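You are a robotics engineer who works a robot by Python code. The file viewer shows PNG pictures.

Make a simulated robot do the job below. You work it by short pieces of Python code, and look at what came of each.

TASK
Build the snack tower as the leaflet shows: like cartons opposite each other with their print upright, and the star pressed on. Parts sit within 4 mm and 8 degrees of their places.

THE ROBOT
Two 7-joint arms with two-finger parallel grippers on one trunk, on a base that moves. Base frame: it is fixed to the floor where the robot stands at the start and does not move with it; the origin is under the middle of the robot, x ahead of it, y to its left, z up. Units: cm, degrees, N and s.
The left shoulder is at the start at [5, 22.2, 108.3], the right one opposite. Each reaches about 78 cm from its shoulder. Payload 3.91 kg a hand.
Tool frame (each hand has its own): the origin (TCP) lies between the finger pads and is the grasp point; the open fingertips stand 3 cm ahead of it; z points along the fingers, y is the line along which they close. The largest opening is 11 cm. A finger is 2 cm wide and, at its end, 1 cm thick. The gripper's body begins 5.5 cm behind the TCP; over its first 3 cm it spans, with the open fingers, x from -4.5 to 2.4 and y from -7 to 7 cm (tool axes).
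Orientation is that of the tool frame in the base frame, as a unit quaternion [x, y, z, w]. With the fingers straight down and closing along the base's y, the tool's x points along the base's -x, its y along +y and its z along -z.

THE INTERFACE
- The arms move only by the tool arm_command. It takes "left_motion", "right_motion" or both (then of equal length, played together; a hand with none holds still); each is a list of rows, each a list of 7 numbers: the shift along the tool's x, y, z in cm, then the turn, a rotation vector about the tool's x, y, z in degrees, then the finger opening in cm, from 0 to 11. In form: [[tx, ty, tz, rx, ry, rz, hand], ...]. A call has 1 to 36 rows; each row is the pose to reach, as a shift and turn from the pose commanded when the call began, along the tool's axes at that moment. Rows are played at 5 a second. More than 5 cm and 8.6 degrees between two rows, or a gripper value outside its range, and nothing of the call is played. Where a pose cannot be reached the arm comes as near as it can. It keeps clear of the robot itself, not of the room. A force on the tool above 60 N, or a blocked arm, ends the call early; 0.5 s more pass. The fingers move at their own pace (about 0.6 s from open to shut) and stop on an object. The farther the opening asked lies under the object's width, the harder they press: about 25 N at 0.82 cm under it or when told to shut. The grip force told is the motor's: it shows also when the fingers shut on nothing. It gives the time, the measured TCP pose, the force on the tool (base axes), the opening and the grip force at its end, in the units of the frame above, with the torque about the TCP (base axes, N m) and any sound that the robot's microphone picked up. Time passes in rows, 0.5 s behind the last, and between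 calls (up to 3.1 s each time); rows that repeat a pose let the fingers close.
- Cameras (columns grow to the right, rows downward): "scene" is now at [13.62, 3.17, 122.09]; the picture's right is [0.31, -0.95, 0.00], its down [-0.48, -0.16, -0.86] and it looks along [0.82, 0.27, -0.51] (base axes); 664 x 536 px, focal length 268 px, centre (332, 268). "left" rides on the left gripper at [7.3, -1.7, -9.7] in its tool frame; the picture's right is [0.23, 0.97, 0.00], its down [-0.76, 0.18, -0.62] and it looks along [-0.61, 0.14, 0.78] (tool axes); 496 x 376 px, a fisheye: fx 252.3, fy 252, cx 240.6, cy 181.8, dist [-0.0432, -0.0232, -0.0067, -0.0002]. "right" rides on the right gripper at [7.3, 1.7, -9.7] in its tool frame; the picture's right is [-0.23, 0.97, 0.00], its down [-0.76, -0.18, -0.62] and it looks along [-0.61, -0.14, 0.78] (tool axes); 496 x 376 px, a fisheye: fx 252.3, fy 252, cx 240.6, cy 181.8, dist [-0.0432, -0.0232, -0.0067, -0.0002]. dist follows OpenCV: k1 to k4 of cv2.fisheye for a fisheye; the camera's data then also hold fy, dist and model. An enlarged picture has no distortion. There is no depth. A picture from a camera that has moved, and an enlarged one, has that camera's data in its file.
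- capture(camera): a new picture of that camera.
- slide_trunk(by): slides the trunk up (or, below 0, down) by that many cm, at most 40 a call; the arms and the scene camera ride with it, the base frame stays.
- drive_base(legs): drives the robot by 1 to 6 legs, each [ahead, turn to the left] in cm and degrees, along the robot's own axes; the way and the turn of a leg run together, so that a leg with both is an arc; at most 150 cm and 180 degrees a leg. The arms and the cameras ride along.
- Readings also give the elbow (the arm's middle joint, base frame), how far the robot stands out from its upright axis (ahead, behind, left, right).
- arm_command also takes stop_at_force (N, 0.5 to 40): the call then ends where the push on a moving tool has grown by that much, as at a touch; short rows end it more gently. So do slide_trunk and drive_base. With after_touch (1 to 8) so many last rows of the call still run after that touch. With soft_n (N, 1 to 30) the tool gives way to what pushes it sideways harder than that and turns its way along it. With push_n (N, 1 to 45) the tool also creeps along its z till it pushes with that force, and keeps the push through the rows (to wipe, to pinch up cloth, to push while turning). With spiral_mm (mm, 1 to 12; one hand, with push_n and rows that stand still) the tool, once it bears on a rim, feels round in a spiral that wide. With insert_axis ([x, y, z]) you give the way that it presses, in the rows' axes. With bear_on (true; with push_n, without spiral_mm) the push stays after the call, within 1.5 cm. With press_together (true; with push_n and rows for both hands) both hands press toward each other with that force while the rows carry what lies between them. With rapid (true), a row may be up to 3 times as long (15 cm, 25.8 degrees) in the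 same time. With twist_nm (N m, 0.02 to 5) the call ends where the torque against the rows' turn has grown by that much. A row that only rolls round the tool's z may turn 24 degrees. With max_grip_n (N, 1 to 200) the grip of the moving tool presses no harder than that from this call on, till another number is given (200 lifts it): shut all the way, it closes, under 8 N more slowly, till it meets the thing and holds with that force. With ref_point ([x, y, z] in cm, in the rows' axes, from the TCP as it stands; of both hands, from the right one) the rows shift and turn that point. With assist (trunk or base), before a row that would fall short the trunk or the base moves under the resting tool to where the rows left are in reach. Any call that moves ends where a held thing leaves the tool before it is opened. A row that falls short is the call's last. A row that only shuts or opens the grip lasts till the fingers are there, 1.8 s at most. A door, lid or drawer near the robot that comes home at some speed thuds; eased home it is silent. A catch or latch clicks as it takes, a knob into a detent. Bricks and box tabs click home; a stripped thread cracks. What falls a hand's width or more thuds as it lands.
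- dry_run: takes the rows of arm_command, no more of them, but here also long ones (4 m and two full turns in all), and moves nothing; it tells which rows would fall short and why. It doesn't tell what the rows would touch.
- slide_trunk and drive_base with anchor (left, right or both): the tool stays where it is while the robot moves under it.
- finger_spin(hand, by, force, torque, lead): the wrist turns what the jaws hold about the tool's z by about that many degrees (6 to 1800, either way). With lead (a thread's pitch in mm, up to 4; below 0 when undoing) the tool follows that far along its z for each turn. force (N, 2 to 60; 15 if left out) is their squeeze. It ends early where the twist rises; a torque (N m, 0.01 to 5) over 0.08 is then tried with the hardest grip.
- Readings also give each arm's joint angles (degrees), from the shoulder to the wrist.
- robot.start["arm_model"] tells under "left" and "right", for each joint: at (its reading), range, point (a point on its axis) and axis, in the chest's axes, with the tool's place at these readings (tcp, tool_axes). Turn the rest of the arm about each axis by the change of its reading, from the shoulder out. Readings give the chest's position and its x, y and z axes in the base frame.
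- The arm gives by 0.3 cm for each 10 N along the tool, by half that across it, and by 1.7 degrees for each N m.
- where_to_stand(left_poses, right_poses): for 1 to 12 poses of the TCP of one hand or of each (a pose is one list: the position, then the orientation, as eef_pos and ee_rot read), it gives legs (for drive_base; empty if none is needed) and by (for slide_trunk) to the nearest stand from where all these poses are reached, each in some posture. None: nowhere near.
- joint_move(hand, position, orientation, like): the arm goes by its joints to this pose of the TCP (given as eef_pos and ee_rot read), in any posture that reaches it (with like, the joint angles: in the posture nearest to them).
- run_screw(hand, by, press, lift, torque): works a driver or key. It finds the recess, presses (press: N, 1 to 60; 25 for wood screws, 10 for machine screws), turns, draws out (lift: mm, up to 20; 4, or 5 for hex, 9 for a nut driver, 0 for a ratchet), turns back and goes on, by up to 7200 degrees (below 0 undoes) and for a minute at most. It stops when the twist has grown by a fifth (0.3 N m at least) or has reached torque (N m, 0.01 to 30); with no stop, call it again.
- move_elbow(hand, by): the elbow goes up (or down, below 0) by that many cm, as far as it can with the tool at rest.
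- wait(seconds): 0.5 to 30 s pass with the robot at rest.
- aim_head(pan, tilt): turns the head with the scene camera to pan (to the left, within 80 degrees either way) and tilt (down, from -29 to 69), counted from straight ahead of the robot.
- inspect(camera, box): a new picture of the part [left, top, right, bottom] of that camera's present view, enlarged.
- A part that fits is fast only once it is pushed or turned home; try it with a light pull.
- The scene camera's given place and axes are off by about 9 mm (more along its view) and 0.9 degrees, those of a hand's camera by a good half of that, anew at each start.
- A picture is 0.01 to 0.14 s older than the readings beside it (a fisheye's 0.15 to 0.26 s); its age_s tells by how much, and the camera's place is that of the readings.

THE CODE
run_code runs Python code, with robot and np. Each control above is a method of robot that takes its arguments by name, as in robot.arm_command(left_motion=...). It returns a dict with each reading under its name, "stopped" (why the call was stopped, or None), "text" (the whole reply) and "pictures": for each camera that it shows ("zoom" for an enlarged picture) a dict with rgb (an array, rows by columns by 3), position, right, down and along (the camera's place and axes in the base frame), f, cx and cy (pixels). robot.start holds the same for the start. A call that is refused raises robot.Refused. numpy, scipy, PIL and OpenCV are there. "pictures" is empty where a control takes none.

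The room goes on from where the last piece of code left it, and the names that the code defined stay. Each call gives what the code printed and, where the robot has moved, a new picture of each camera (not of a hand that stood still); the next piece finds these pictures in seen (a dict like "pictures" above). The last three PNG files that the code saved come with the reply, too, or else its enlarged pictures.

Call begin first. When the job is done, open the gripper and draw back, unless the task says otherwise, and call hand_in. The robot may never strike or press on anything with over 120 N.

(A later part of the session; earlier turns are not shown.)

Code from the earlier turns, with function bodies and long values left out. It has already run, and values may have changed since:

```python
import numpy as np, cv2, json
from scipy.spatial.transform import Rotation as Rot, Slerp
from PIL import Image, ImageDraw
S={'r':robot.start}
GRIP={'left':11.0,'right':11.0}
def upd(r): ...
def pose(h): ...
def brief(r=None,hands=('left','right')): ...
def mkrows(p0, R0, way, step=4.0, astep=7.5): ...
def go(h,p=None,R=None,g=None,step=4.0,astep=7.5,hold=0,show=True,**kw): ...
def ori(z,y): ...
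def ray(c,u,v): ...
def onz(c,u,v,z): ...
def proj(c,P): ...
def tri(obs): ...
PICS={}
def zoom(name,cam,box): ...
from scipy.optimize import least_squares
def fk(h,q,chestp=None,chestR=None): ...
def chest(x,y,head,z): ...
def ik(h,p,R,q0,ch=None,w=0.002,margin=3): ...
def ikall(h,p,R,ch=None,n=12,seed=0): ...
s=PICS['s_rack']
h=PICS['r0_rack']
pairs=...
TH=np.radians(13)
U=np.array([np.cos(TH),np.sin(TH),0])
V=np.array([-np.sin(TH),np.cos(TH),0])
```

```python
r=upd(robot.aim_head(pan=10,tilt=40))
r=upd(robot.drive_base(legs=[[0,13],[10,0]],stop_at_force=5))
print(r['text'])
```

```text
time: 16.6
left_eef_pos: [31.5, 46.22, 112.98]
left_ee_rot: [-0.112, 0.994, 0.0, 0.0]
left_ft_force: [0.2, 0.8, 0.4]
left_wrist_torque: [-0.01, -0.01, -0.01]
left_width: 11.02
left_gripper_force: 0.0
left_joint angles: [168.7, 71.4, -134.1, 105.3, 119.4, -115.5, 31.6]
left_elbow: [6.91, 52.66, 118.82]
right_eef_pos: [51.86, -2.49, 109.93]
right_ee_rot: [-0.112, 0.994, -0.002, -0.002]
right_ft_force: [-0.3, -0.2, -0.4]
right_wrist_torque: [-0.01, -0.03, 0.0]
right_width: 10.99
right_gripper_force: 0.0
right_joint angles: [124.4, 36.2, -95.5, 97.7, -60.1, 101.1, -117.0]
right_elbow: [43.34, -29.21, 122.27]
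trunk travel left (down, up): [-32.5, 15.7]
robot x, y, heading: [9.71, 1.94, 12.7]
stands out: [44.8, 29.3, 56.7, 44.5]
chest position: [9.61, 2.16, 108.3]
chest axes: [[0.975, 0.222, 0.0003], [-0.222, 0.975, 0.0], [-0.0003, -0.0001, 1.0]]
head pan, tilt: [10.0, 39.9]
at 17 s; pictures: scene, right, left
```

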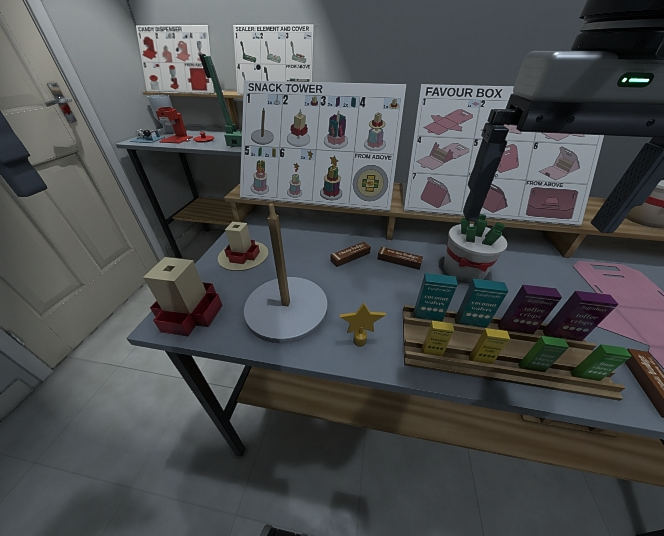

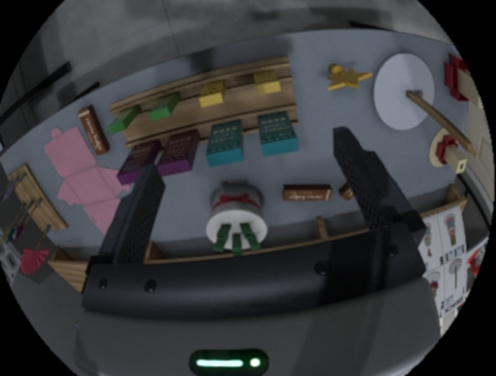

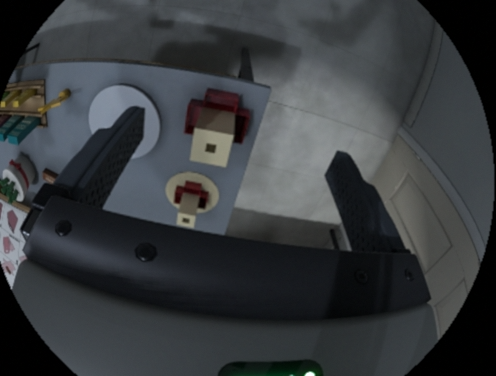

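```python
RT=Rot.from_euler('z',13,degrees=True)
def W(u,v,z): return RT.apply([u,v,z])
def UV(P): return RT.inv().apply(P)
def ORI(az,tilt,roll=0):
    a=np.radians(az+13);t=np.radians(tilt)
    return ori([np.sin(t)*np.cos(a),np.sin(t)*np.sin(a),-np.cos(t)],[-np.sin(a),np.cos(a),0])*Rot.from_euler('z',roll,degrees=True)
def boxpts(lo,hi,d=1.0):
    ax=[np.linspace(l,h,max(2,int(np.ceil((h-l)/d))+1)) for l,h in zip(lo,hi)]
    G=np.stack(np.meshgrid(*ax,indexing='ij'),-1).reshape(-1,3)
    return G[(np.isclose(G,lo)|np.isclose(G,hi)).any(1)]
def gripboxes(h,w):
    s=-1 if h=='left' else 1
    B={'f+':([-1,w/2,-1],[1,w/2+1.2,3]),'f-':([-1,-w/2-1.2,-1],[1,-w/2,3]),
       'fb+':([-1.2,w/2,-5.5],[1.2,w/2+2,-1]),'fb-':([-1.2,-w/2-2,-5.5],[1.2,-w/2,-1]),
       'body':([-2.6,-7,-10.5],[2.4,7,-5.5]),'conn':([-4.5,-4,-10.5],[-2.6,4,-6.5]),'fl':([-4,-4,-16],[4,4,-10.5]),'wr':([-4.5,-4.5,-23],[4.5,4.5,-16]),
       'cam':([4,s*2-2.5,-14],[11.8,s*2+2.5,-8.8])}
    return B
# obstacles: name:(centre uv, half sizes, yaw)
OBS={'table':((80,-35,72),(35,78,5),0),'post':((59.5,17.6,91),(.8,.8,13.5),0),'base':((59.5,17.6,78),(9,9,1),0),
 't1':((55,37,83),(3.1,3.1,6),0),'t1p':((55,37,79),(5.8,5.8,2),0),'t2':((77,35.6,81),(2,2,4.3),0),'t2p':((77,35.6,78.5),(4,4,1.5),0),
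 'star':((54,1.3,82.5),(1,4,5.5),0),'pot':((75,-20,86),(6,6,9),0),'shelf':((100,-35,95),(10,78,20),0)}
for i,v in enumerate([-11.2,-19.2,-27.2,-35.2]):
    OBS['big%d'%i]=((61.5,v,83),(1.2,2.7,6),0);OBS['sm%d'%i]=((53.5,v,81.5),(.9,1.7,4.3),0)
def sdist(P,o):
    c,hs,yaw=o;Q=Rot.from_euler('z',-yaw,degrees=True).apply(UV(P)-np.array(c));d=np.abs(Q)-np.array(hs)
    return np.linalg.norm(np.maximum(d,0),axis=1)+np.minimum(d.max(1),0)
def clear(h,way,skip=(),held=None,thr=1.5,start=None,w0=None):
    pp,RR=start or pose(h);worst={};w=w0 or S['r'][h+'_width'];q=np.array(S['r'][h+'_joint angles'])
    for p,R,g in way:
        p=np.array(p,float);dv=(RR.inv()*R).as_rotvec();n=max(1,int(max(np.linalg.norm(p-pp)/1.5,np.degrees(np.linalg.norm(dv))/6)))
        parts={k:boxpts(*b) for k,b in gripboxes(h,g if held is None else w).items()}
        if held is not None: parts['held']=held
        for i in range(1,n+1):
            pi=pp+(p-pp)*i/n;Ri=RR*Rot.from_rotvec(dv*i/n)
            for k,G in parts.items():
                P=Ri.apply(G)+pi
                for on,o in OBS.items():
                    if on in skip or np.linalg.norm(UV(pi)-o[0])>np.linalg.norm(o[1])+28: continue
                    d=sdist(P,o).min()
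                    if d<thr and d<worst.get((k,on),9): worst[(k,on)]=round(float(d),2)
        pp,RR=p,R
    return worst
def move(h,way,step=4.0,astep=7.5,hold=0,skip=(),held=None,mind=0.5,check=True,show=True,dry=True,**kw):
    way=[(w[0],w[1],w[2] if len(w)>2 else GRIP[h]) for w in way]
    p0,R0=pose(h)
    if check:
        wst=clear(h,way,skip,held)
        if wst: print('  near:',wst)
        if wst and min(wst.values())<mind: raise RuntimeError('too close')
    rows=mkrows(p0,R0,way,step,astep);rows+=[rows[-1]]*hold
    if len(rows)>36: raise ValueError('too many rows %d'%len(rows))
    if dry:
        t=robot.dry_run(**{h+'_motion':rows})['text']
        if 'short' in t: raise RuntimeError(t)
    r=upd(robot.arm_command(**{h+'_motion':rows},**kw));GRIP[h]=way[-1][2]
    if show: rep(h)
    return r
def rep(h):
    r=S['r'];p,R=pose(h);M=(RT.inv()*R).as_matrix()
    extra=[l for l in r['text'].split('\n') if not l.startswith(('time','left_','right_','trunk tr','robot x','stands','chest','head','left joints','right joints'))]
    print(f"t={r['time']} {h} uvz",UV(p),'z',np.array2string(M[:,2],precision=3),'y',np.array2string(M[:,1],precision=3),'Fuv',UV(r[h+'_ft_force']),'w',r[h+'_width'],'g',r[h+'_gripper_force'],'q',np.round(r[h+'_joint angles']).astype(int),'elb',UV(r[h+'_elbow']).round(0),r['stopped'] or '',*extra)
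def look(name,cam,pts,pad=8,minsz=0):
    c0=robot.capture(camera=cam)['pictures'][cam];px=proj(c0,pts)
    lo=px.min(0)-pad;hi=px.max(0)+pad;H,Wd=c0['rgb'].shape[:2]
    ctr=(lo+hi)/2;sz=np.maximum(hi-lo,minsz);lo=ctr-sz/2;hi=ctr+sz/2
    box=[max(0,lo[0]),max(0,lo[1]),min(Wd,hi[0]),min(H,hi[1])]
    return zoom(name,cam,np.round(box))
def bb(c,hs): return np.array([W(c[0]+a*hs[0],c[1]+b*hs[1],c[2]+d*hs[2]) for a in(-1,1) for b in(-1,1) for d in(-1,1)])
T1B=bb((55,37,83),(4.5,4.5,6));PB=bb((59.5,17.6,91),(1,1,14))
look('s1_t1','scene',T1B);look('s1_post','scene',PB,minsz=100)
move('left',[(W(50,35,100),ORI(0,0))])
look('la_t1','left',T1B)
move('left',[(W(49,43,98),ORI(-45,10))])
look('lb_t1','left',T1B)
move('left',[(W(55,45,100),ORI(-85,0))])
look('ld_t1','left',T1B)
```

```text
t=18.1 left uvz [ 50.22  35.09 100.06] z [-0.002  0.    -1.   ] y [0.002 1.    0.   ] Fuv [-0.31 -0.44 -0.1 ] w 11.02 g 0.0 q [ 136   67 -126  105  108  -93   33] elb [ 25.  49. 117.] 
t=19.8 left uvz [48.93 42.81 97.93] z [ 0.125 -0.127 -0.984] y [ 0.709  0.705 -0.   ] Fuv [-0.31  1.3  -0.3 ] w 11.02 g 0.1 q [ 134   85 -121  102  101  -92  -27] elb [ 19.  51. 111.] 
t=21.5 left uvz [55.03 45.09 99.98] z [-0.004  0.005 -1.   ] y [ 0.996  0.091 -0.004] Fuv [ 0.3  -0.48  0.  ] w 11.02 g 0.1 q [ 128   66 -123   80  104  -95  -74] elb [ 27.  49. 116.]
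at 21 s; pictures: scene, left, 043_zoom.png, 047_zoom.png, 051_zoom.png
```

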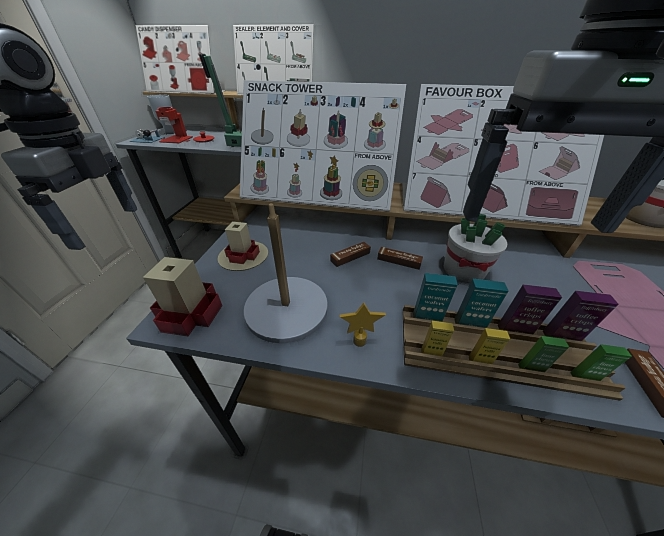

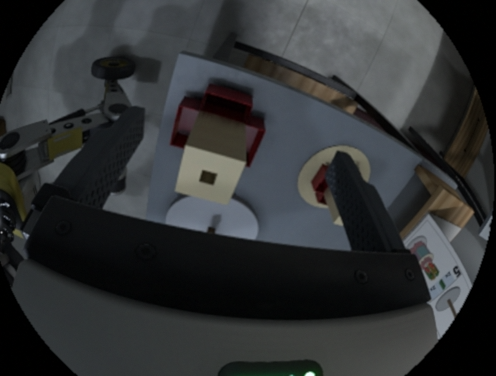

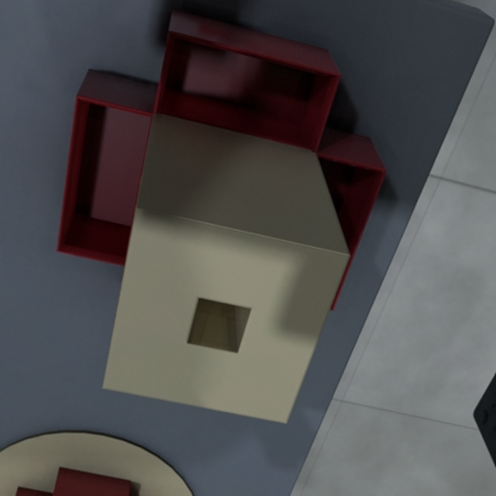

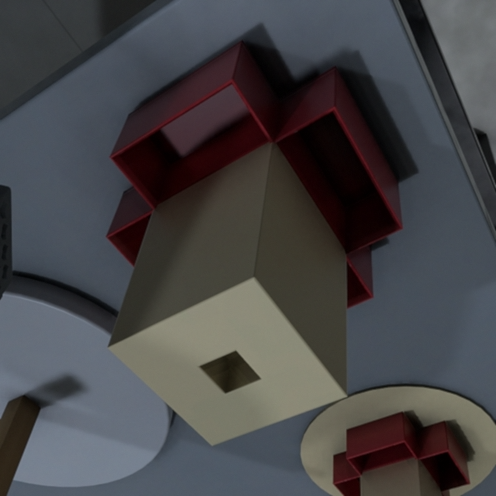

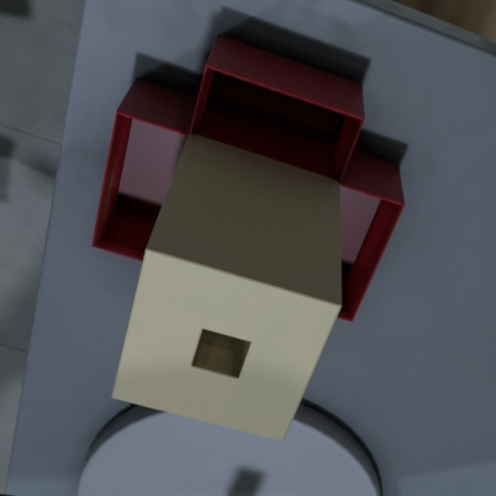

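```python
PT=bb((59.5,17.6,101),(1,1,4))
move('left',[(W(55,36,106),ORI(-70,30))])
look('le_post','left',PB,minsz=90);look('le_pt','left',PT,minsz=83)
move('left',[(W(48,26,106),ORI(-35,30))])
look('lf_post','left',PB,minsz=90);look('lf_pt','left',PT,minsz=83)
move('left',[(W(47,28,102),ORI(30,10))])
look('lc_t1','left',T1B)
```

```text
t=22.9 left uvz [ 54.89  36.02 106.18] z [ 0.172 -0.47  -0.866] y [0.94  0.342 0.001] Fuv [ 0.1  -0.43 -0.5 ] w 11.02 g 0.0 q [ 131   71 -115   86  126  -87  -54] elb [ 24.  50. 115.] 
t=24.4 left uvz [ 47.94  25.85 105.82] z [ 0.417 -0.288 -0.862] y [0.574 0.819 0.005] Fuv [ 0.07 -0.12 -0.6 ] w 11.02 g 0.0 q [ 144   78 -117  126  107  -76   13] elb [ 21.  51. 114.] 
t=26.8 left uvz [ 47.14  28.06 102.07] z [ 0.142  0.088 -0.986] y [-0.506  0.863  0.004] Fuv [ 1.21 -0.08  1.3 ] w 11.02 g 0.1 q [ 142   63 -124  121  106  -90   82] elb [ 25.  48. 119.]
at 27 s; pictures: scene, left, 062_zoom.png, 064_zoom.png, 068_zoom.png
```

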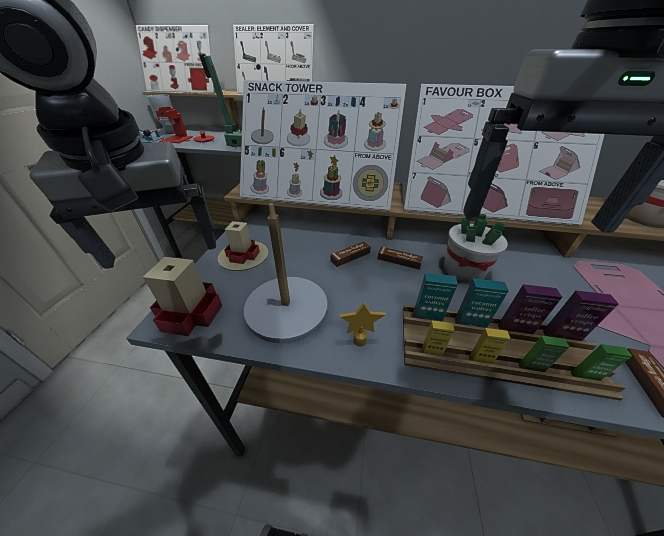

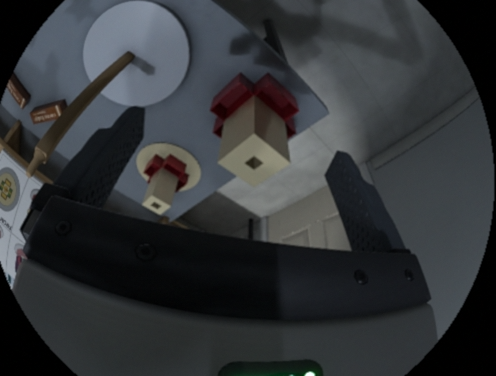

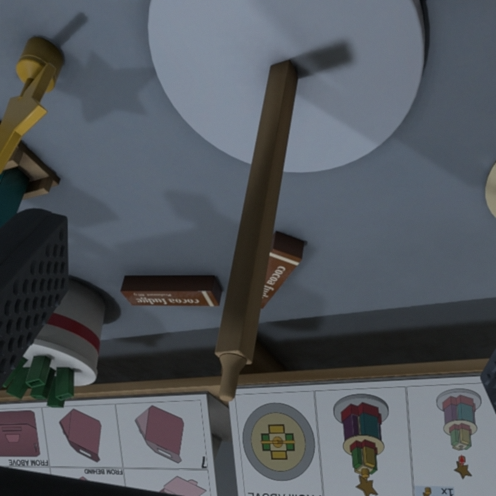

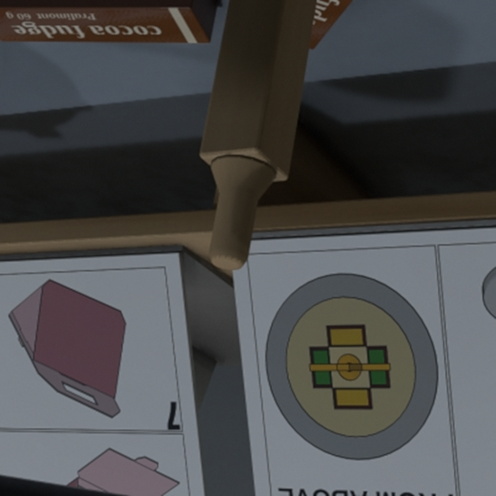

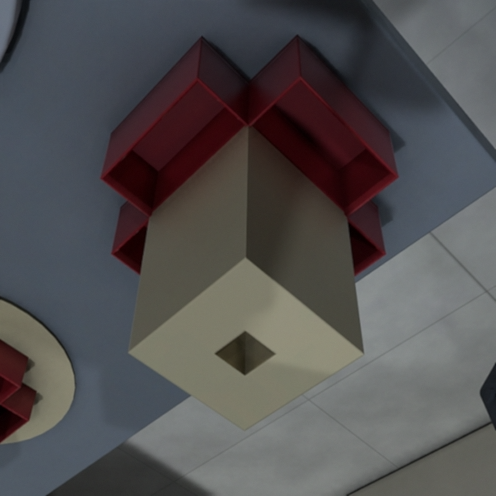

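```python
from scipy.ndimage import map_coordinates, gaussian_filter
MOUNT={'left':np.zeros(6),'right':np.zeros(6),'scene':np.zeros(6)}
def camfix(c,m=None,e=None):
    m=MOUNT[c['cam']] if m is None else m
    if e is None: e=c.get('e',np.zeros(6))
    if '_R' not in c:
        M=np.c_[c['right'],c['down'],c['along']];uu,_,vv=np.linalg.svd(M);c['_R']=uu@vv
    R=c['_R'];d=m+e
    R2=R@cv2.Rodrigues(np.radians(d[3:]))[0]
    o={k:c[k] for k in c if k in('f','cx','cy','fy','dist','model','rgb')}
    o.update(position=np.array(c['position'])+R@d[:3],right=R2[:,0],down=R2[:,1],along=R2[:,2]);return o
RTm=RT.as_matrix()
def frame(p):  # object's pose in base frame
    R=RTm@Rot.from_euler('ZYX',[p.get('yaw',0),p.get('ty',0),p.get('tx',0)],degrees=True).as_matrix()
    return RTm@np.array([p['u'],p['v'],p['z']]),R
def boxedges(lo,hi,which='tvb'):
    x0,y0,z0=lo;x1,y1,z1=hi;C=[(x0,y0),(x1,y0),(x1,y1),(x0,y1)];E=[]
    for i in range(4):
        a,b=C[i],C[(i+1)%4]
        if 't' in which:E.append(((*a,z1),(*b,z1)))
        if 'b' in which:E.append(((*a,z0),(*b,z0)))
        if 'v' in which:E.append(((*a,z0),(*a,z1)))
    return E
def tier_geo(p):
    a,H,hh,pw,pr,ph=[p[k] for k in('a','H','hh','pw','pr','ph')];zb=p.get('zb',0)
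    E=boxedges((-a,-a,ph+.2),(a,a,H),'tv')+boxedges((-hh,-hh,0),(hh,hh,H),'t')
    for k in range(4):
        cs,sn=[(1,0),(0,1),(-1,0),(0,-1)][k];f=lambda x,y,z:(cs*x-sn*y,sn*x+cs*y,z)
        E+=[(f(pr,-pw,ph),f(pr,pw,ph)),(f(pw,pw,ph),f(pr,pw,ph)),(f(pw,-pw,ph),f(pr,-pw,ph)),(f(pr,pw,zb+.3),f(pr,pw,ph)),(f(pr,-pw,zb+.3),f(pr,-pw,ph))]
    B=[((-a,-a,0),(a,a,H)),((-pr,-pw,0),(pr,pw,ph)),((-pw,-pr,0),(pw,pr,ph))]
    return np.array(E),B
def post_geo(p):
    a,H=p['a'],p['H'];return np.array(boxedges((-a,-a,0),(a,a,H),'tvb')),[((-a,-a,0),(a,a,H))]
def box_geo(p):  # origin at top centre; x thickness, y width
    lo=(-p['t']/2,-p['w']/2,-p['H']);hi=(p['t']/2,p['w']/2,0);return np.array(boxedges(lo,hi,p.get('which','tv'))),[(lo,hi)]
def hit(o,P,lo,hi,eps=0.03):
    lo=np.array(lo)+eps;hi=np.array(hi)-eps;d=P-o;d=np.where(np.abs(d)<1e-9,1e-9,d)
    t1=(lo-o)/d;t2=(hi-o)/d;tn=np.minimum(t1,t2).max(1);tf=np.maximum(t1,t2).min(1)
    return (tn<tf)&(tn<1)&(tf>0)
OBJ={}  # name: dict(geo=,p=)
def wedges(o,p=None):
    p=p or o['p'];E,B=o['geo'](p);t,R=frame(p);return E@R.T+t
def visible(c,P,occl):
    cc=camfix(c);o=cc['position'];vis=np.ones(len(P),bool)
    for ob in occl:
        t,R=frame(ob['p'])
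        for lo,hi in ob['geo'](ob['p'])[1]: vis&=~hit((o-t)@R,(P-t)@R,lo,hi)
    for h,(hp,hR,w) in c.get('hands',{}).items():
        Rm=hR.as_matrix()
        for k,(lo,hi) in gripboxes(h,w).items():
            if h==c['cam'] and k in('cam','wr','fl'):continue
            vis&=~hit((o-hp)@Rm,(P-hp)@Rm,lo,hi,-0.1)
    return vis
def measure(c,ob,occl,rng=6,sp=7,thr=1.0):
    cc=camfix(c);E=wedges(ob);H,Wd=c['rgb'].shape[:2]
    if '_g' not in c: c['_g']=gaussian_filter(np.sqrt(c['rgb'].astype(float)+4)*10,(0.9,0.9,0))
    out=[]
    for i,(A,B) in enumerate(E):
        if min((A-cc['position'])@cc['along'],(B-cc['position'])@cc['along'])<1: continue
        a,b=proj(cc,[A,B]);L=np.linalg.norm(b-a)
        if L<14 or L>5000: continue
        ts=np.linspace(5/L,1-5/L,int(min(L/sp,60)));P=A+np.outer(ts,B-A);px=proj(cc,P)
        ok=visible(c,P,occl)&(px[:,0]>rng+3)&(px[:,1]>rng+3)&(px[:,0]<Wd-rng-4)&(px[:,1]<H-rng-4)
        d=(b-a)/L;n=np.array([-d[1],d[0]]);s=np.arange(-rng-1,rng+1.01,.5)
        for q in px[ok]:
            G=q[None,None]+s[:,None,None]*n+np.arange(-3,3.1,1.5)[None,:,None]*d
            pr=np.stack([map_coordinates(c['_g'][...,k],[G[...,1]-.5,G[...,0]-.5],order=1).mean(1) for k in range(3)],-1)
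            g=np.linalg.norm(pr[2:]-pr[:-2],axis=1);ss=s[1:-1]
            pk=[j for j in range(1,len(g)-1) if g[j]>=g[j-1] and g[j]>g[j+1] and g[j]>thr]
            if not pk: continue
            j=max(pk,key=lambda j:np.sqrt(g[j])*np.exp(-.5*(ss[j]/(0.7*rng))**2))
            off=ss[j]+.25*(g[j-1]-g[j+1])/(g[j-1]-2*g[j]+g[j+1])
            out.append((i,*(q+off*n)))
    return np.array(out).reshape(-1,3)
def solve(views,free,clicks=(),mounts=(),pere=True,rngs=(8,5,3),occl=None,pri=None,verbose=True,esig=(0.04,0.07)):
    # views: list of (picname,objname); free: {obj:[keys]}; clicks: (pic,obj,fn(p)->local pt,(u,v))
    pics=sorted({v[0] for v in views}|{k[0] for k in clicks})
    keys=[(o,k) for o in free for k in free[o]]
    def pack(): return np.r_[[OBJ[o]['p'].get(k,0) for o,k in keys],np.ravel([MOUNT[m] for m in mounts]),np.ravel([PICS[n].get('e',np.zeros(6)) for n in pics] if pere else [])]
    def unpack(x):
        for (o,k),v in zip(keys,x): OBJ[o]['p'][k]=float(v)
        i=len(keys)
        for m in mounts: MOUNT[m]=x[i:i+6].copy();i+=6
        if pere:
            for n in pics: PICS[n]['e']=x[i:i+6].copy();i+=6
    for rng in rngs:
        M={v:measure(PICS[v[0]],OBJ[v[1]],[OBJ[n] for n in (occl or [v[1]])],rng) for v in views} if rng else {}
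        def res(x,parts=False):
            unpack(x);C={n:camfix(PICS[n]) for n in pics};Es={o:wedges(OBJ[o]) for o in {v[1] for v in M}};R=[];D={}
            for v,m in M.items():
                if not len(m): continue
                px=proj(C[v[0]],Es[v[1]].reshape(-1,3)).reshape(-1,2,2)[m[:,0].astype(int)]
                d=px[:,1]-px[:,0];d/=np.linalg.norm(d,axis=1)[:,None];w=m[:,1:]-px[:,0]
                r=d[:,0]*w[:,1]-d[:,1]*w[:,0];D[v]=(len(r),round(float(np.median(np.abs(r))),2))
                R.append(0.5*np.sign(r)*np.sqrt(np.log1p((r/1.0)**2)))
            for n,o,fn,uv in clicks:
                t,Rm=frame(OBJ[o]['p']);r=proj(C[n],Rm@np.array(fn(OBJ[o]['p']))+t)[0]-uv;R.append(r/1.5);D.setdefault(('click',n),[]).append(round(float(np.linalg.norm(r)),1))
            for m in mounts: R.append(MOUNT[m]/(np.r_[[.6]*3,[.6]*3] if m=='scene' else np.r_[[.35]*3,[.35]*3]))
            if pere:
                for n in pics: R.append(PICS[n]['e']/np.r_[[esig[0]]*3,[esig[1]]*3])
            for (o,k),(mu,sg) in (pri or {}).items(): R.append([(OBJ[o]['p'][k]-mu)/sg])
            return D if parts else np.concatenate(R)
        s=least_squares(res,pack(),max_nfev=15,diff_step=None,x_scale='jac');D=res(s.x,True)
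    sd=np.sqrt(np.diag(np.linalg.pinv(s.jac.T@s.jac)))
    if verbose:
        print(D)
        for o in free: print(o,' '.join(f"{k}={OBJ[o]['p'][k]:.2f}({sd[keys.index((o,k))]:.2f})" for k in free[o]))
        for j,m in enumerate(mounts): print(m,MOUNT[m],sd[len(keys)+6*j:][:6])
        if pere: print('max e',np.abs([PICS[n]['e'] for n in pics]).max(0))
    return D
def draw(pics,objs,fn='ov.png',occl=None,scale=1,pts=None):
    ims=[]
    for n in pics:
        c=PICS[n];im=(255*(c['rgb']/255.)**0.75).astype(np.uint8);im=cv2.resize(im,None,fx=scale,fy=scale,interpolation=cv2.INTER_CUBIC);cc=camfix(c)
        for o in objs:
            for A,B in wedges(OBJ[o]):
                P=A+np.outer(np.linspace(0,1,14),B-A);ok=visible(c,P,[OBJ[k] for k in (occl or objs)])&((P-cc['position'])@cc['along']>1)
                for q in proj(cc,P)[ok]: cv2.circle(im,(int((q[0]*scale-.5)*16),int((q[1]*scale-.5)*16)),14,(0,255,255),-1,cv2.LINE_AA,4)
        if pts is not None:
            for q in proj(cc,pts): cv2.drawMarker(im,(int(q[0]*scale),int(q[1]*scale)),(255,0,255),cv2.MARKER_CROSS,9,1)
        ims.append(im)
    Hm=max(i.shape[0] for i in ims);Image.fromarray(np.hstack([np.pad(i,((0,Hm-i.shape[0]),(0,0),(0,0))) for i in ims])).save(fn)
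_zoom=zoom
def zoom(name,cam,box):
    c=_zoom(name,cam,box);c['hands']={h:(*pose(h),S['r'][h+'_width']) for h in('left','right')};return c
for n,c in PICS.items():
    if c['cam']!='scene': c['hands']={c['cam']:(c['hp'],c['hR'],11)}
OBJ['t1']=dict(geo=tier_geo,p=dict(u=55,v=37,z=77,yaw=0,a=3,H=11.5,hh=.8,pw=3,pr=5.6,ph=4))
top=lambda su,sv:(lambda p:(su*p['a'],sv*p['a'],p['H']))
pu=lambda su,sv,t=1:(lambda p:(su*p['pr'],sv*p['pw'],t*p['ph']))
pv=lambda su,sv,t=1:(lambda p:(su*p['pw'],sv*p['pr'],t*p['ph']))
CL={'la_t1':[(top(-1,-1),138,208),(top(-1,1),349,255),(top(1,1),288,422),(top(1,-1),103,387),(pu(-1,-1),169,31),(pu(-1,1),340,75),(pv(-1,-1),76,96),(pv(1,-1),58,250),(pv(-1,1),386,170),(pu(-1,-1,0),173,12)],
'lb_t1':[(top(-1,1),254,276),(top(-1,-1),107,347),(top(1,-1),212,445),(top(1,1),348,396),(pu(-1,1),233,80),(pu(-1,-1),110,154),(pv(-1,1),335,108),(pv(1,1),402,229),(pu(-1,1,0),243,41),(pv(-1,1,0),336,67)],
'ld_t1':[(top(-1,1),146,249),(top(1,1),342,306),(top(1,-1),284,440),(top(-1,-1),112,398),(pv(-1,1),206,66),(pv(1,1),365,118),(pu(-1,1),117,111),(pu(-1,-1),92,244),(pu(1,1),405,205),(pu(1,-1),353,321)],
'lc_t1':[(top(-1,-1),246,258),(top(-1,1),364,353),(top(1,1),247,430),(top(1,-1),128,352),(pv(-1,-1),198,77),(pv(1,-1),101,178),(pu(-1,-1),300,76),(pu(-1,1),399,176),(pv(-1,-1,0),202,36),(pu(-1,-1,0),298,35)],
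'l0_t1':[(top(-1,-1),154,292),(top(-1,1),350,294),(top(1,1),324,449),(top(1,-1),142,447)],
's_t1':[(top(-1,1),101,177),(top(-1,-1),272,187),(top(1,-1),368,84),(top(1,1),212,76),(pu(-1,1,0),163,498),(pu(-1,-1,0),325,507),(pv(-1,-1,0),438,454),(pv(1,-1,0),512,339)]}
ck=[(n,'t1',f,np.array([a,b])) for n in CL for f,a,b in CL[n]]
solve([],{'t1':['u','v','z','yaw','a','H','pw','pr','ph']},ck,mounts=['left','scene'],rngs=(0,))
draw(['le_post','le_pt','s1_post'],['t1'],'a.png',pts=[W(59.5,17.6,z) for z in(78.6,90,100,102,104)])
draw(['la_t1','lb_t1','s1_t1'],['t1'],'b.png')
```

```text
{('click', 'la_t1'): [1.7, 0.4, 2.4, 0.5, 1.2, 0.6, 1.9, 0.6, 0.4, 1.7], ('click', 'lb_t1'): [2.2, 2.8, 2.6, 0.6, 1.0, 3.8, 2.3, 3.5, 0.9, 1.2], ('click', 'ld_t1'): [0.5, 1.5, 0.7, 0.7, 1.0, 1.4, 1.3, 3.2, 1.2, 0.5], ('click', 'lc_t1'): [1.7, 1.3, 2.8, 0.8, 0.2, 1.3, 1.1, 1.3, 0.8, 0.9], ('click', 'l0_t1'): [1.0, 1.5, 2.0, 0.4], ('click', 's_t1'): [1.4, 0.6, 1.1, 0.4, 2.2, 1.0, 0.1, 0.8]}
t1 u=54.47(0.04) v=36.49(0.05) z=77.78(0.28) yaw=0.05(0.25) a=2.93(0.02) H=11.88(0.09) pw=2.92(0.02) pr=5.59(0.04) ph=3.50(0.06)
left [ 0.1   0.21  0.52  0.32 -0.2  -0.58] [0.09 0.17 0.21 0.15 0.16 0.19]
scene [-0.25  0.3  -0.48  0.47  0.5  -0.12] [0.35 0.37 0.41 0.27 0.3  0.23]
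max e [0.11 0.04 0.02 0.07 0.17 0.06]
at 27 s; pictures: a.png, b.png
```

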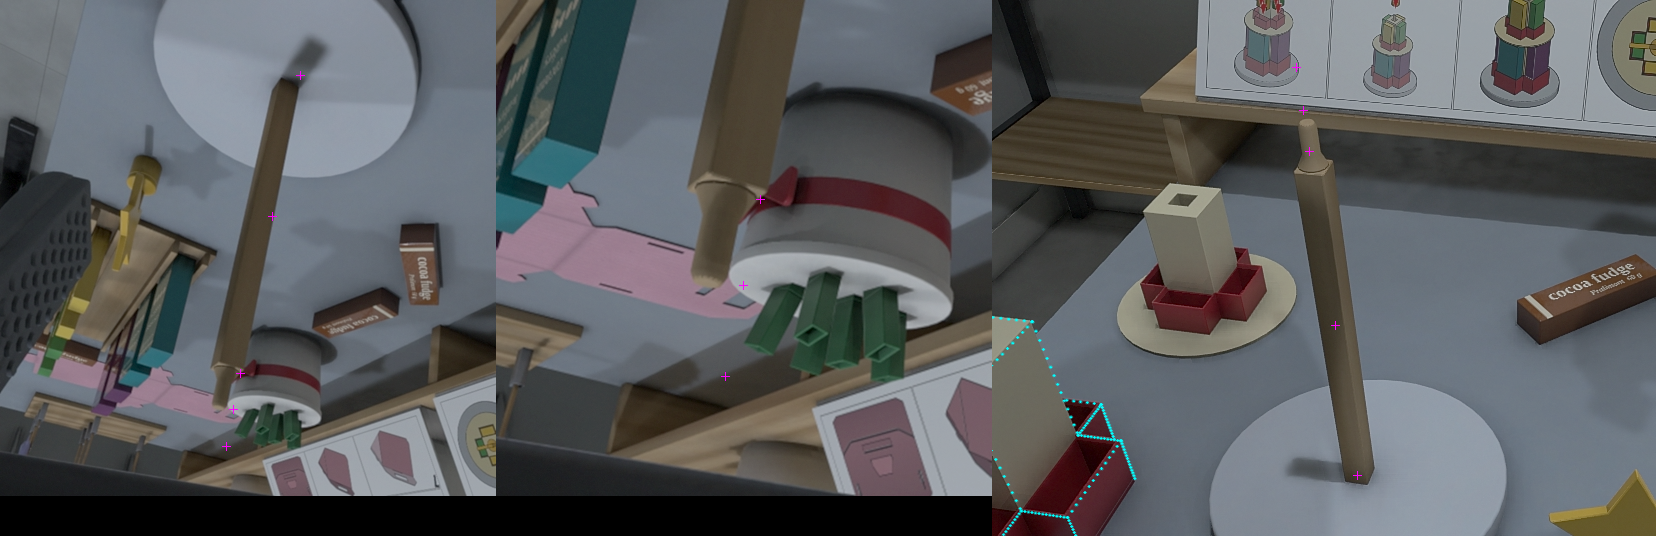

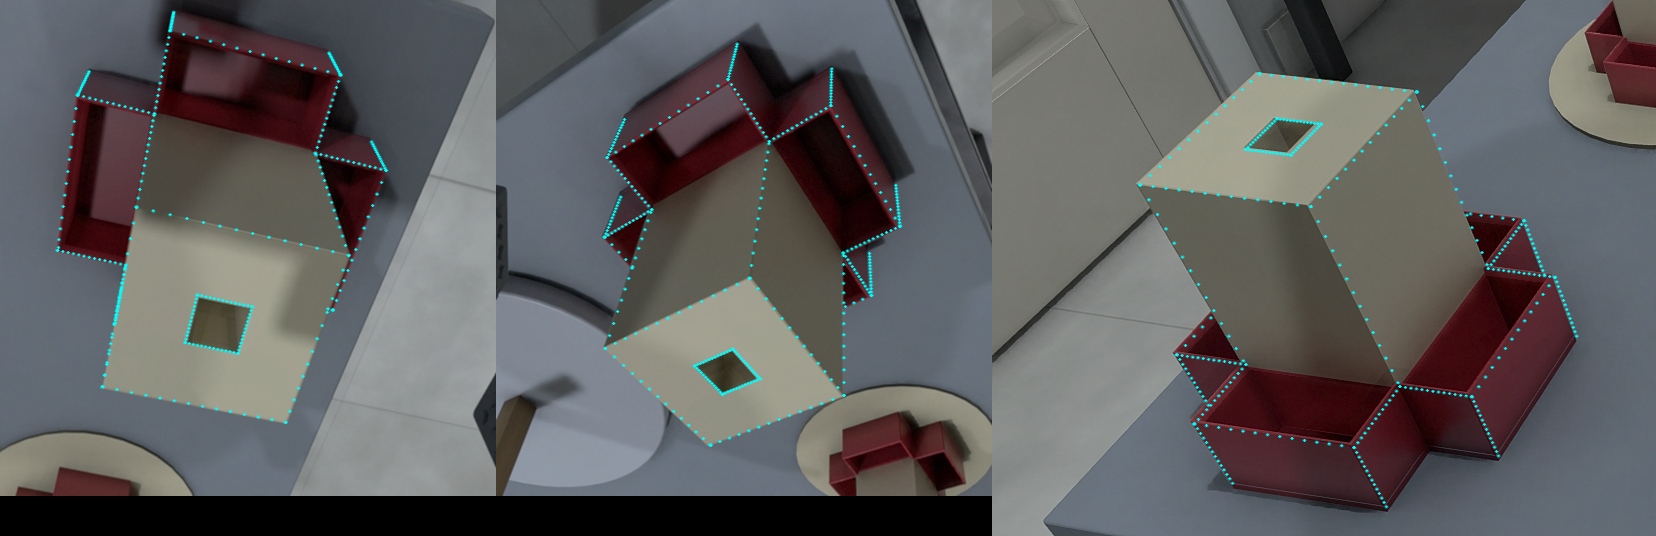

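```python
OBS['t1']=((54.5,36.5,83.5),(3,3,6.2),0);OBS['t1p']=((54.5,36.5,79.3),(5.6,5.6,2),0);OBS['post']=((58.8,17.6,90),(.8,.8,12.5),0)
T1B=bb((54.5,36.5,83.5),(4.5,4.5,6));PB=bb((58.8,17.6,90),(1,1,12.5));PT=bb((58.8,17.6,99),(1,1,4))
move('left',[(W(43,35,95),ORI(0,45))])
look('lg_t1','left',T1B)
move('right',[(W(50,-2,104),ORI(50,15))])
look('ra_post','right',PB,minsz=90);look('ra_pt','right',PT,minsz=83)
move('right',[(W(57,2,100),ORI(80,45))])
look('rb_post','right',PB,minsz=90);look('rb_pt','right',PT,minsz=83);look('rb_t1','right',T1B,minsz=83)
draw(['lg_t1','rb_t1'],['t1'],'a.png')
draw(['ra_post','ra_pt'],['t1'],'b.png')
draw(['rb_post','rb_pt'],['t1'],'c.png')
```

```text
Traceback (most recent call last):
  File "code15", line 4, in <module>
    move('left',[(W(43,35,95),ORI(0,45))])
    ~~~~^^^^^^^^^^^^^^^^^^^^^^^^^^^^^^^^^^
  File "code12", line 55, in move
    if 'short' in t: raise RuntimeError(t)
                     ^^^^^^^^^^^^^^^^^^^^^
RuntimeError: left hand would fall short: row 5, 6, 7 (row 5: joint 4 at its end (1 is at the shoulder); short by 0.6 cm and 3.0 degrees; the last pose is in reach with the trunk moved by -10.0 cm; with assist the robot looks for a place from which the rows are in reach)
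at 27 s; pictures: scene
```

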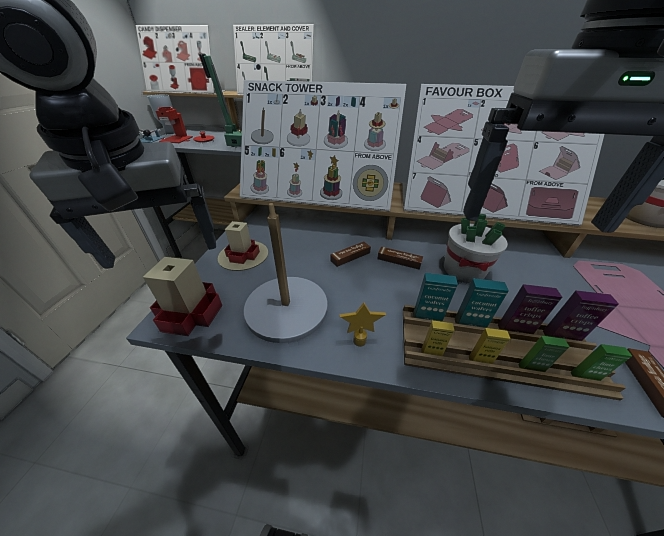

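```python
move('left',[(W(51,42,101),ORI(-40,20)),(W(54.5,47,96),ORI(-90,45))])
look('lg_t1','left',T1B)
move('right',[(W(50,-2,104),ORI(50,15))])
look('ra_post','right',PB,minsz=90);look('ra_pt','right',PT,minsz=83)
move('right',[(W(57,2,100),ORI(80,45))])
look('rb_post','right',PB,minsz=90);look('rb_pt','right',PT,minsz=83);look('rb_t1','right',T1B,minsz=83)
draw(['lg_t1','rb_t1'],['t1'],'a.png')
draw(['ra_post','ra_pt'],['t1'],'b.png')
draw(['rb_post','rb_pt'],['t1'],'c.png')
```

```text
t=30.9 left uvz [54.55 46.94 96.05] z [-0.004 -0.708 -0.706] y [ 1.    -0.009  0.003] Fuv [-0.35 -0.64 -0.7 ] w 11.02 g 0.1 q [ 106   66 -117   48  146 -101 -108] elb [ 28.  49. 111.] 
t=32.8 right uvz [ 49.75  -1.82 103.88] z [ 0.163  0.195 -0.967] y [-0.767  0.641  0.   ] Fuv [0.12 0.07 0.3 ] w 10.99 g 0.0 q [ 113   26  -89  106  -75   82 -150] elb [ 40. -34. 119.] 
Traceback (most recent call last):
  File "code16", line 6, in <module>
    move('right',[(W(57,2,100),ORI(80,45))])
    ~~~~^^^^^^^^^^^^^^^^^^^^^^^^^^^^^^^^^^^^
  File "code12", line 55, in move
    if 'short' in t: raise RuntimeError(t)
                     ^^^^^^^^^^^^^^^^^^^^^
RuntimeError: right hand would fall short: row 4, 5, 6 (row 4: joint 7 at its end (1 is at the shoulder); short by 0.7 cm and 3.0 degrees; another posture of the arm reaches the last pose; with assist the robot looks for a place from which the rows are in reach)
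at 33 s; pictures: scene, right, left, 075_zoom.png, 079_zoom.png, 081_zoom.png
```

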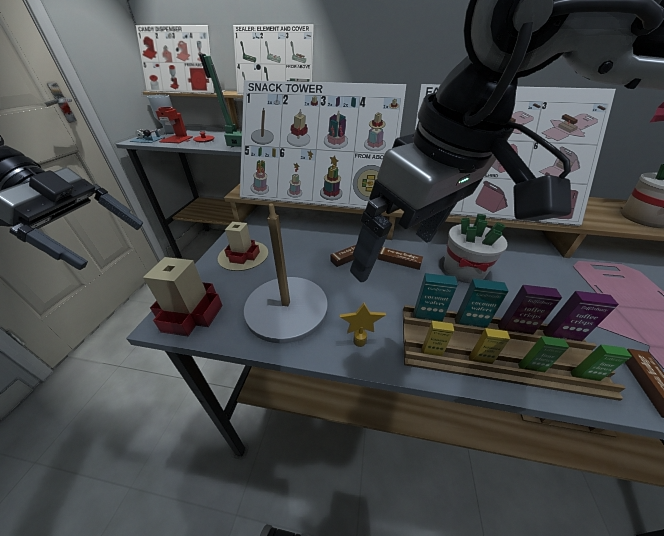

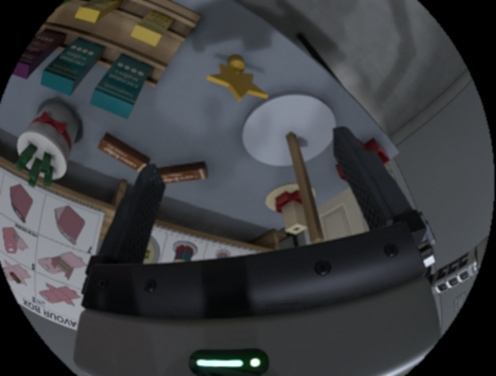

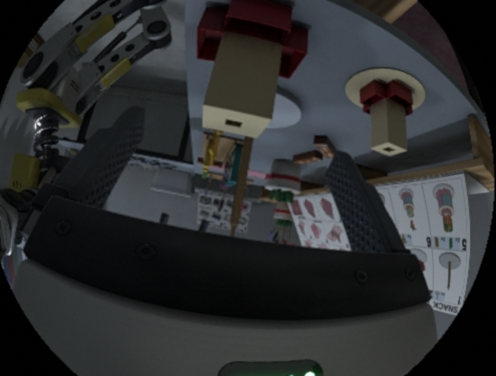

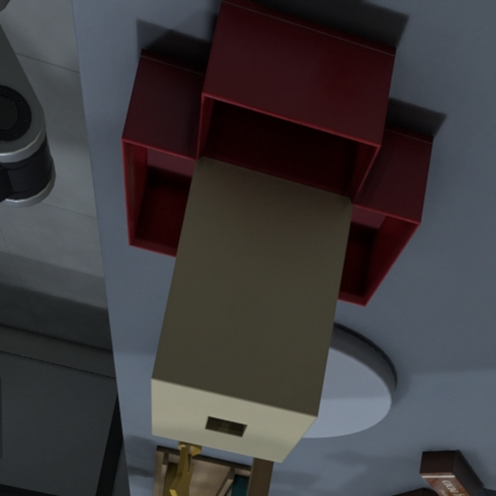

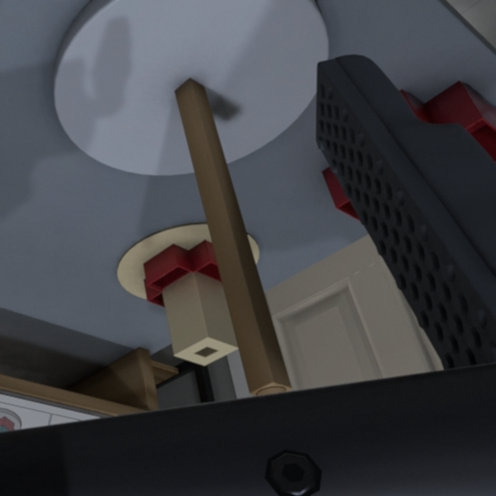

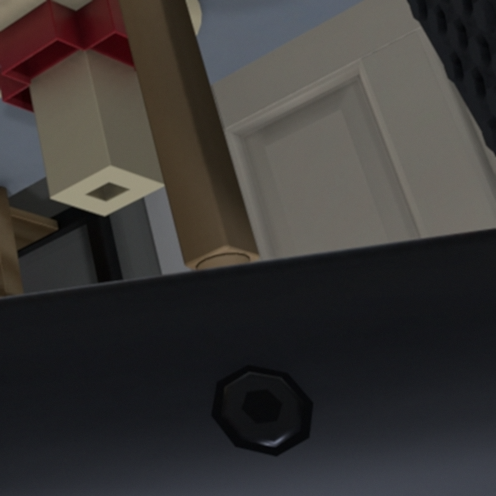

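```python
move('right',[(W(42,-16,112),ORI(20,15))])
q=np.array(S['r']['right_joint angles']);q2=q.copy();q2[4]+=180;q2[5]*=-1;q2[6]+=180
print(q,q2)
p,R=pose('right')
for s in np.linspace(0,1,7): print(UV(fk('right',q+(q2-q)*s)[0]))
```

```text
t=34.3 right uvz [ 42.32 -16.15 112.05] z [ 0.25   0.1   -0.963] y [-0.338  0.941  0.01 ] Fuv [ 0.51  1.32 -0.3 ] w 10.99 g 0.1 q [ 130   52  -85  122  -62   97 -125] elb [ 30. -44. 121.] 
[ 129.5   51.7  -84.6  122.1  -61.5   96.8 -124.7] [129.5  51.7 -84.6 122.1 118.5 -96.8  55.3]
[ 42.27 -16.13 111.99]
[ 35.28  -4.87 116.75]
[ 34.03   0.54 128.04]
[ 41.49  -0.16 135.49]
[ 50.52  -4.23 131.82]
[ 51.38  -9.53 120.45]
[ 42.26 -16.14 112.  ]
at 34 s; pictures: scene, right
```

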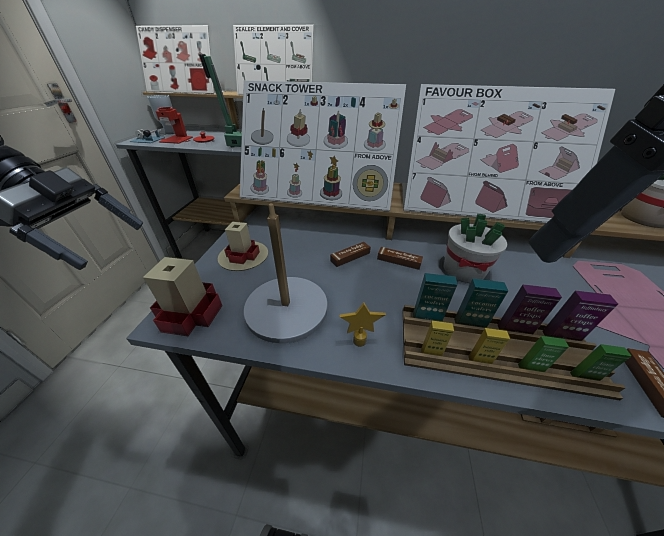

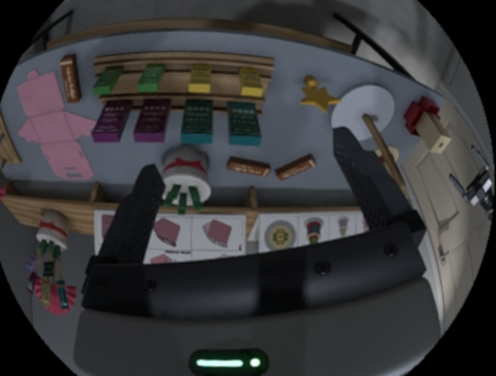

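```python
move('right',[(W(54,-8,114),ORI(35,70))])
q=np.array(S['r']['right_joint angles']);q2=q.copy();q2[4]+=180;q2[5]*=-1;q2[6]+=180
print(q,q2)
for s in np.linspace(0,1,7): print(UV(fk('right',q+(q2-q)*s)[0]))
```

```text
t=36.4 right uvz [ 53.82  -8.17 113.84] z [ 0.771  0.536 -0.344] y [-0.572  0.82  -0.004] Fuv [-0.52 -0.49  0.4 ] w 10.99 g 0.0 q [ 112   56  -85  132 -121   52 -119] elb [ 32. -46. 115.] 
[ 112.2   55.7  -85.4  132.2 -121.    51.5 -119.4] [112.2  55.7 -85.4 132.2  59.  -51.5  60.6]
[ 53.78  -8.06 113.75]
[ 47.08  -2.63 113.01]
[ 42.46   0.2  117.37]
[ 42.86   0.16 123.03]
[ 47.58  -2.   125.34]
[ 52.72  -5.06 121.8 ]
[ 53.77  -8.07 113.75]
at 36 s; pictures: scene, right
```

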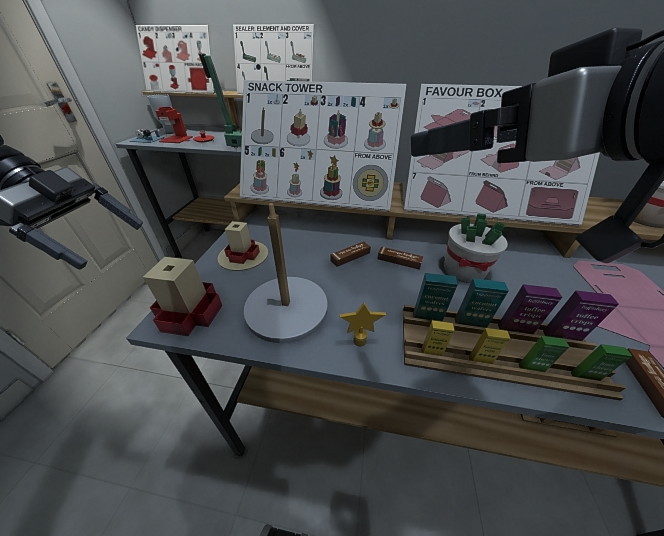

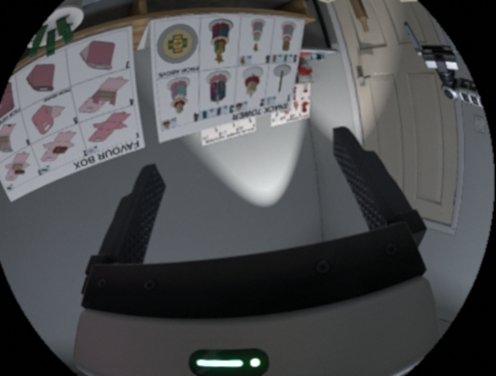

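```python
p,R=pose('right')
r=upd(robot.joint_move(hand='right',position=p.tolist(),orientation=R.as_quat().tolist(),like=q2.tolist()));rep('right')
move('right',[(W(56,2,103),ORI(80,40))])
look('rb_post','right',PB,minsz=90);look('rb_pt','right',PT,minsz=83);look('rb_t1','right',T1B,minsz=83)
move('right',[(W(50,8,108),ORI(55,15))])
look('rc_post','right',PB,minsz=90);look('rc_pt','right',PT,minsz=83);look('rc_t1','right',T1B,minsz=83)
draw(['lg_t1','rb_t1','rc_t1'],['t1'],'a.png')
draw(['rc_post','rc_pt'],['t1'],'b.png')
draw(['rb_post','rb_pt'],['t1'],'c.png')
```

```text
t=40.9 right uvz [ 53.85  -8.18 113.86] z [ 0.768  0.538 -0.346] y [-0.575  0.818 -0.003] Fuv [-0.07  0.12  0.3 ] w 10.99 g 0.1 q [108  56 -81 132  59 -53  59] elb [ 32. -46. 115.] 
t=43.0 right uvz [ 56.     1.92 103.07] z [ 0.119  0.631 -0.767] y [-0.984  0.176 -0.008] Fuv [-1.21 -0.34  0.8 ] w 10.99 g 0.0 q [100  30 -85  97 108 -60 -14] elb [ 41. -35. 113.] 
t=44.5 right uvz [ 50.01   7.94 107.9 ] z [ 0.143  0.209 -0.967] y [-0.816  0.578  0.004] Fuv [ 0.27 -0.16 -0.4 ] w 10.99 g 0.0 q [120   7 -91  86 114 -81  26] elb [ 41. -24. 123.]
at 44 s; pictures: scene, right, a.png, b.png, c.png
```

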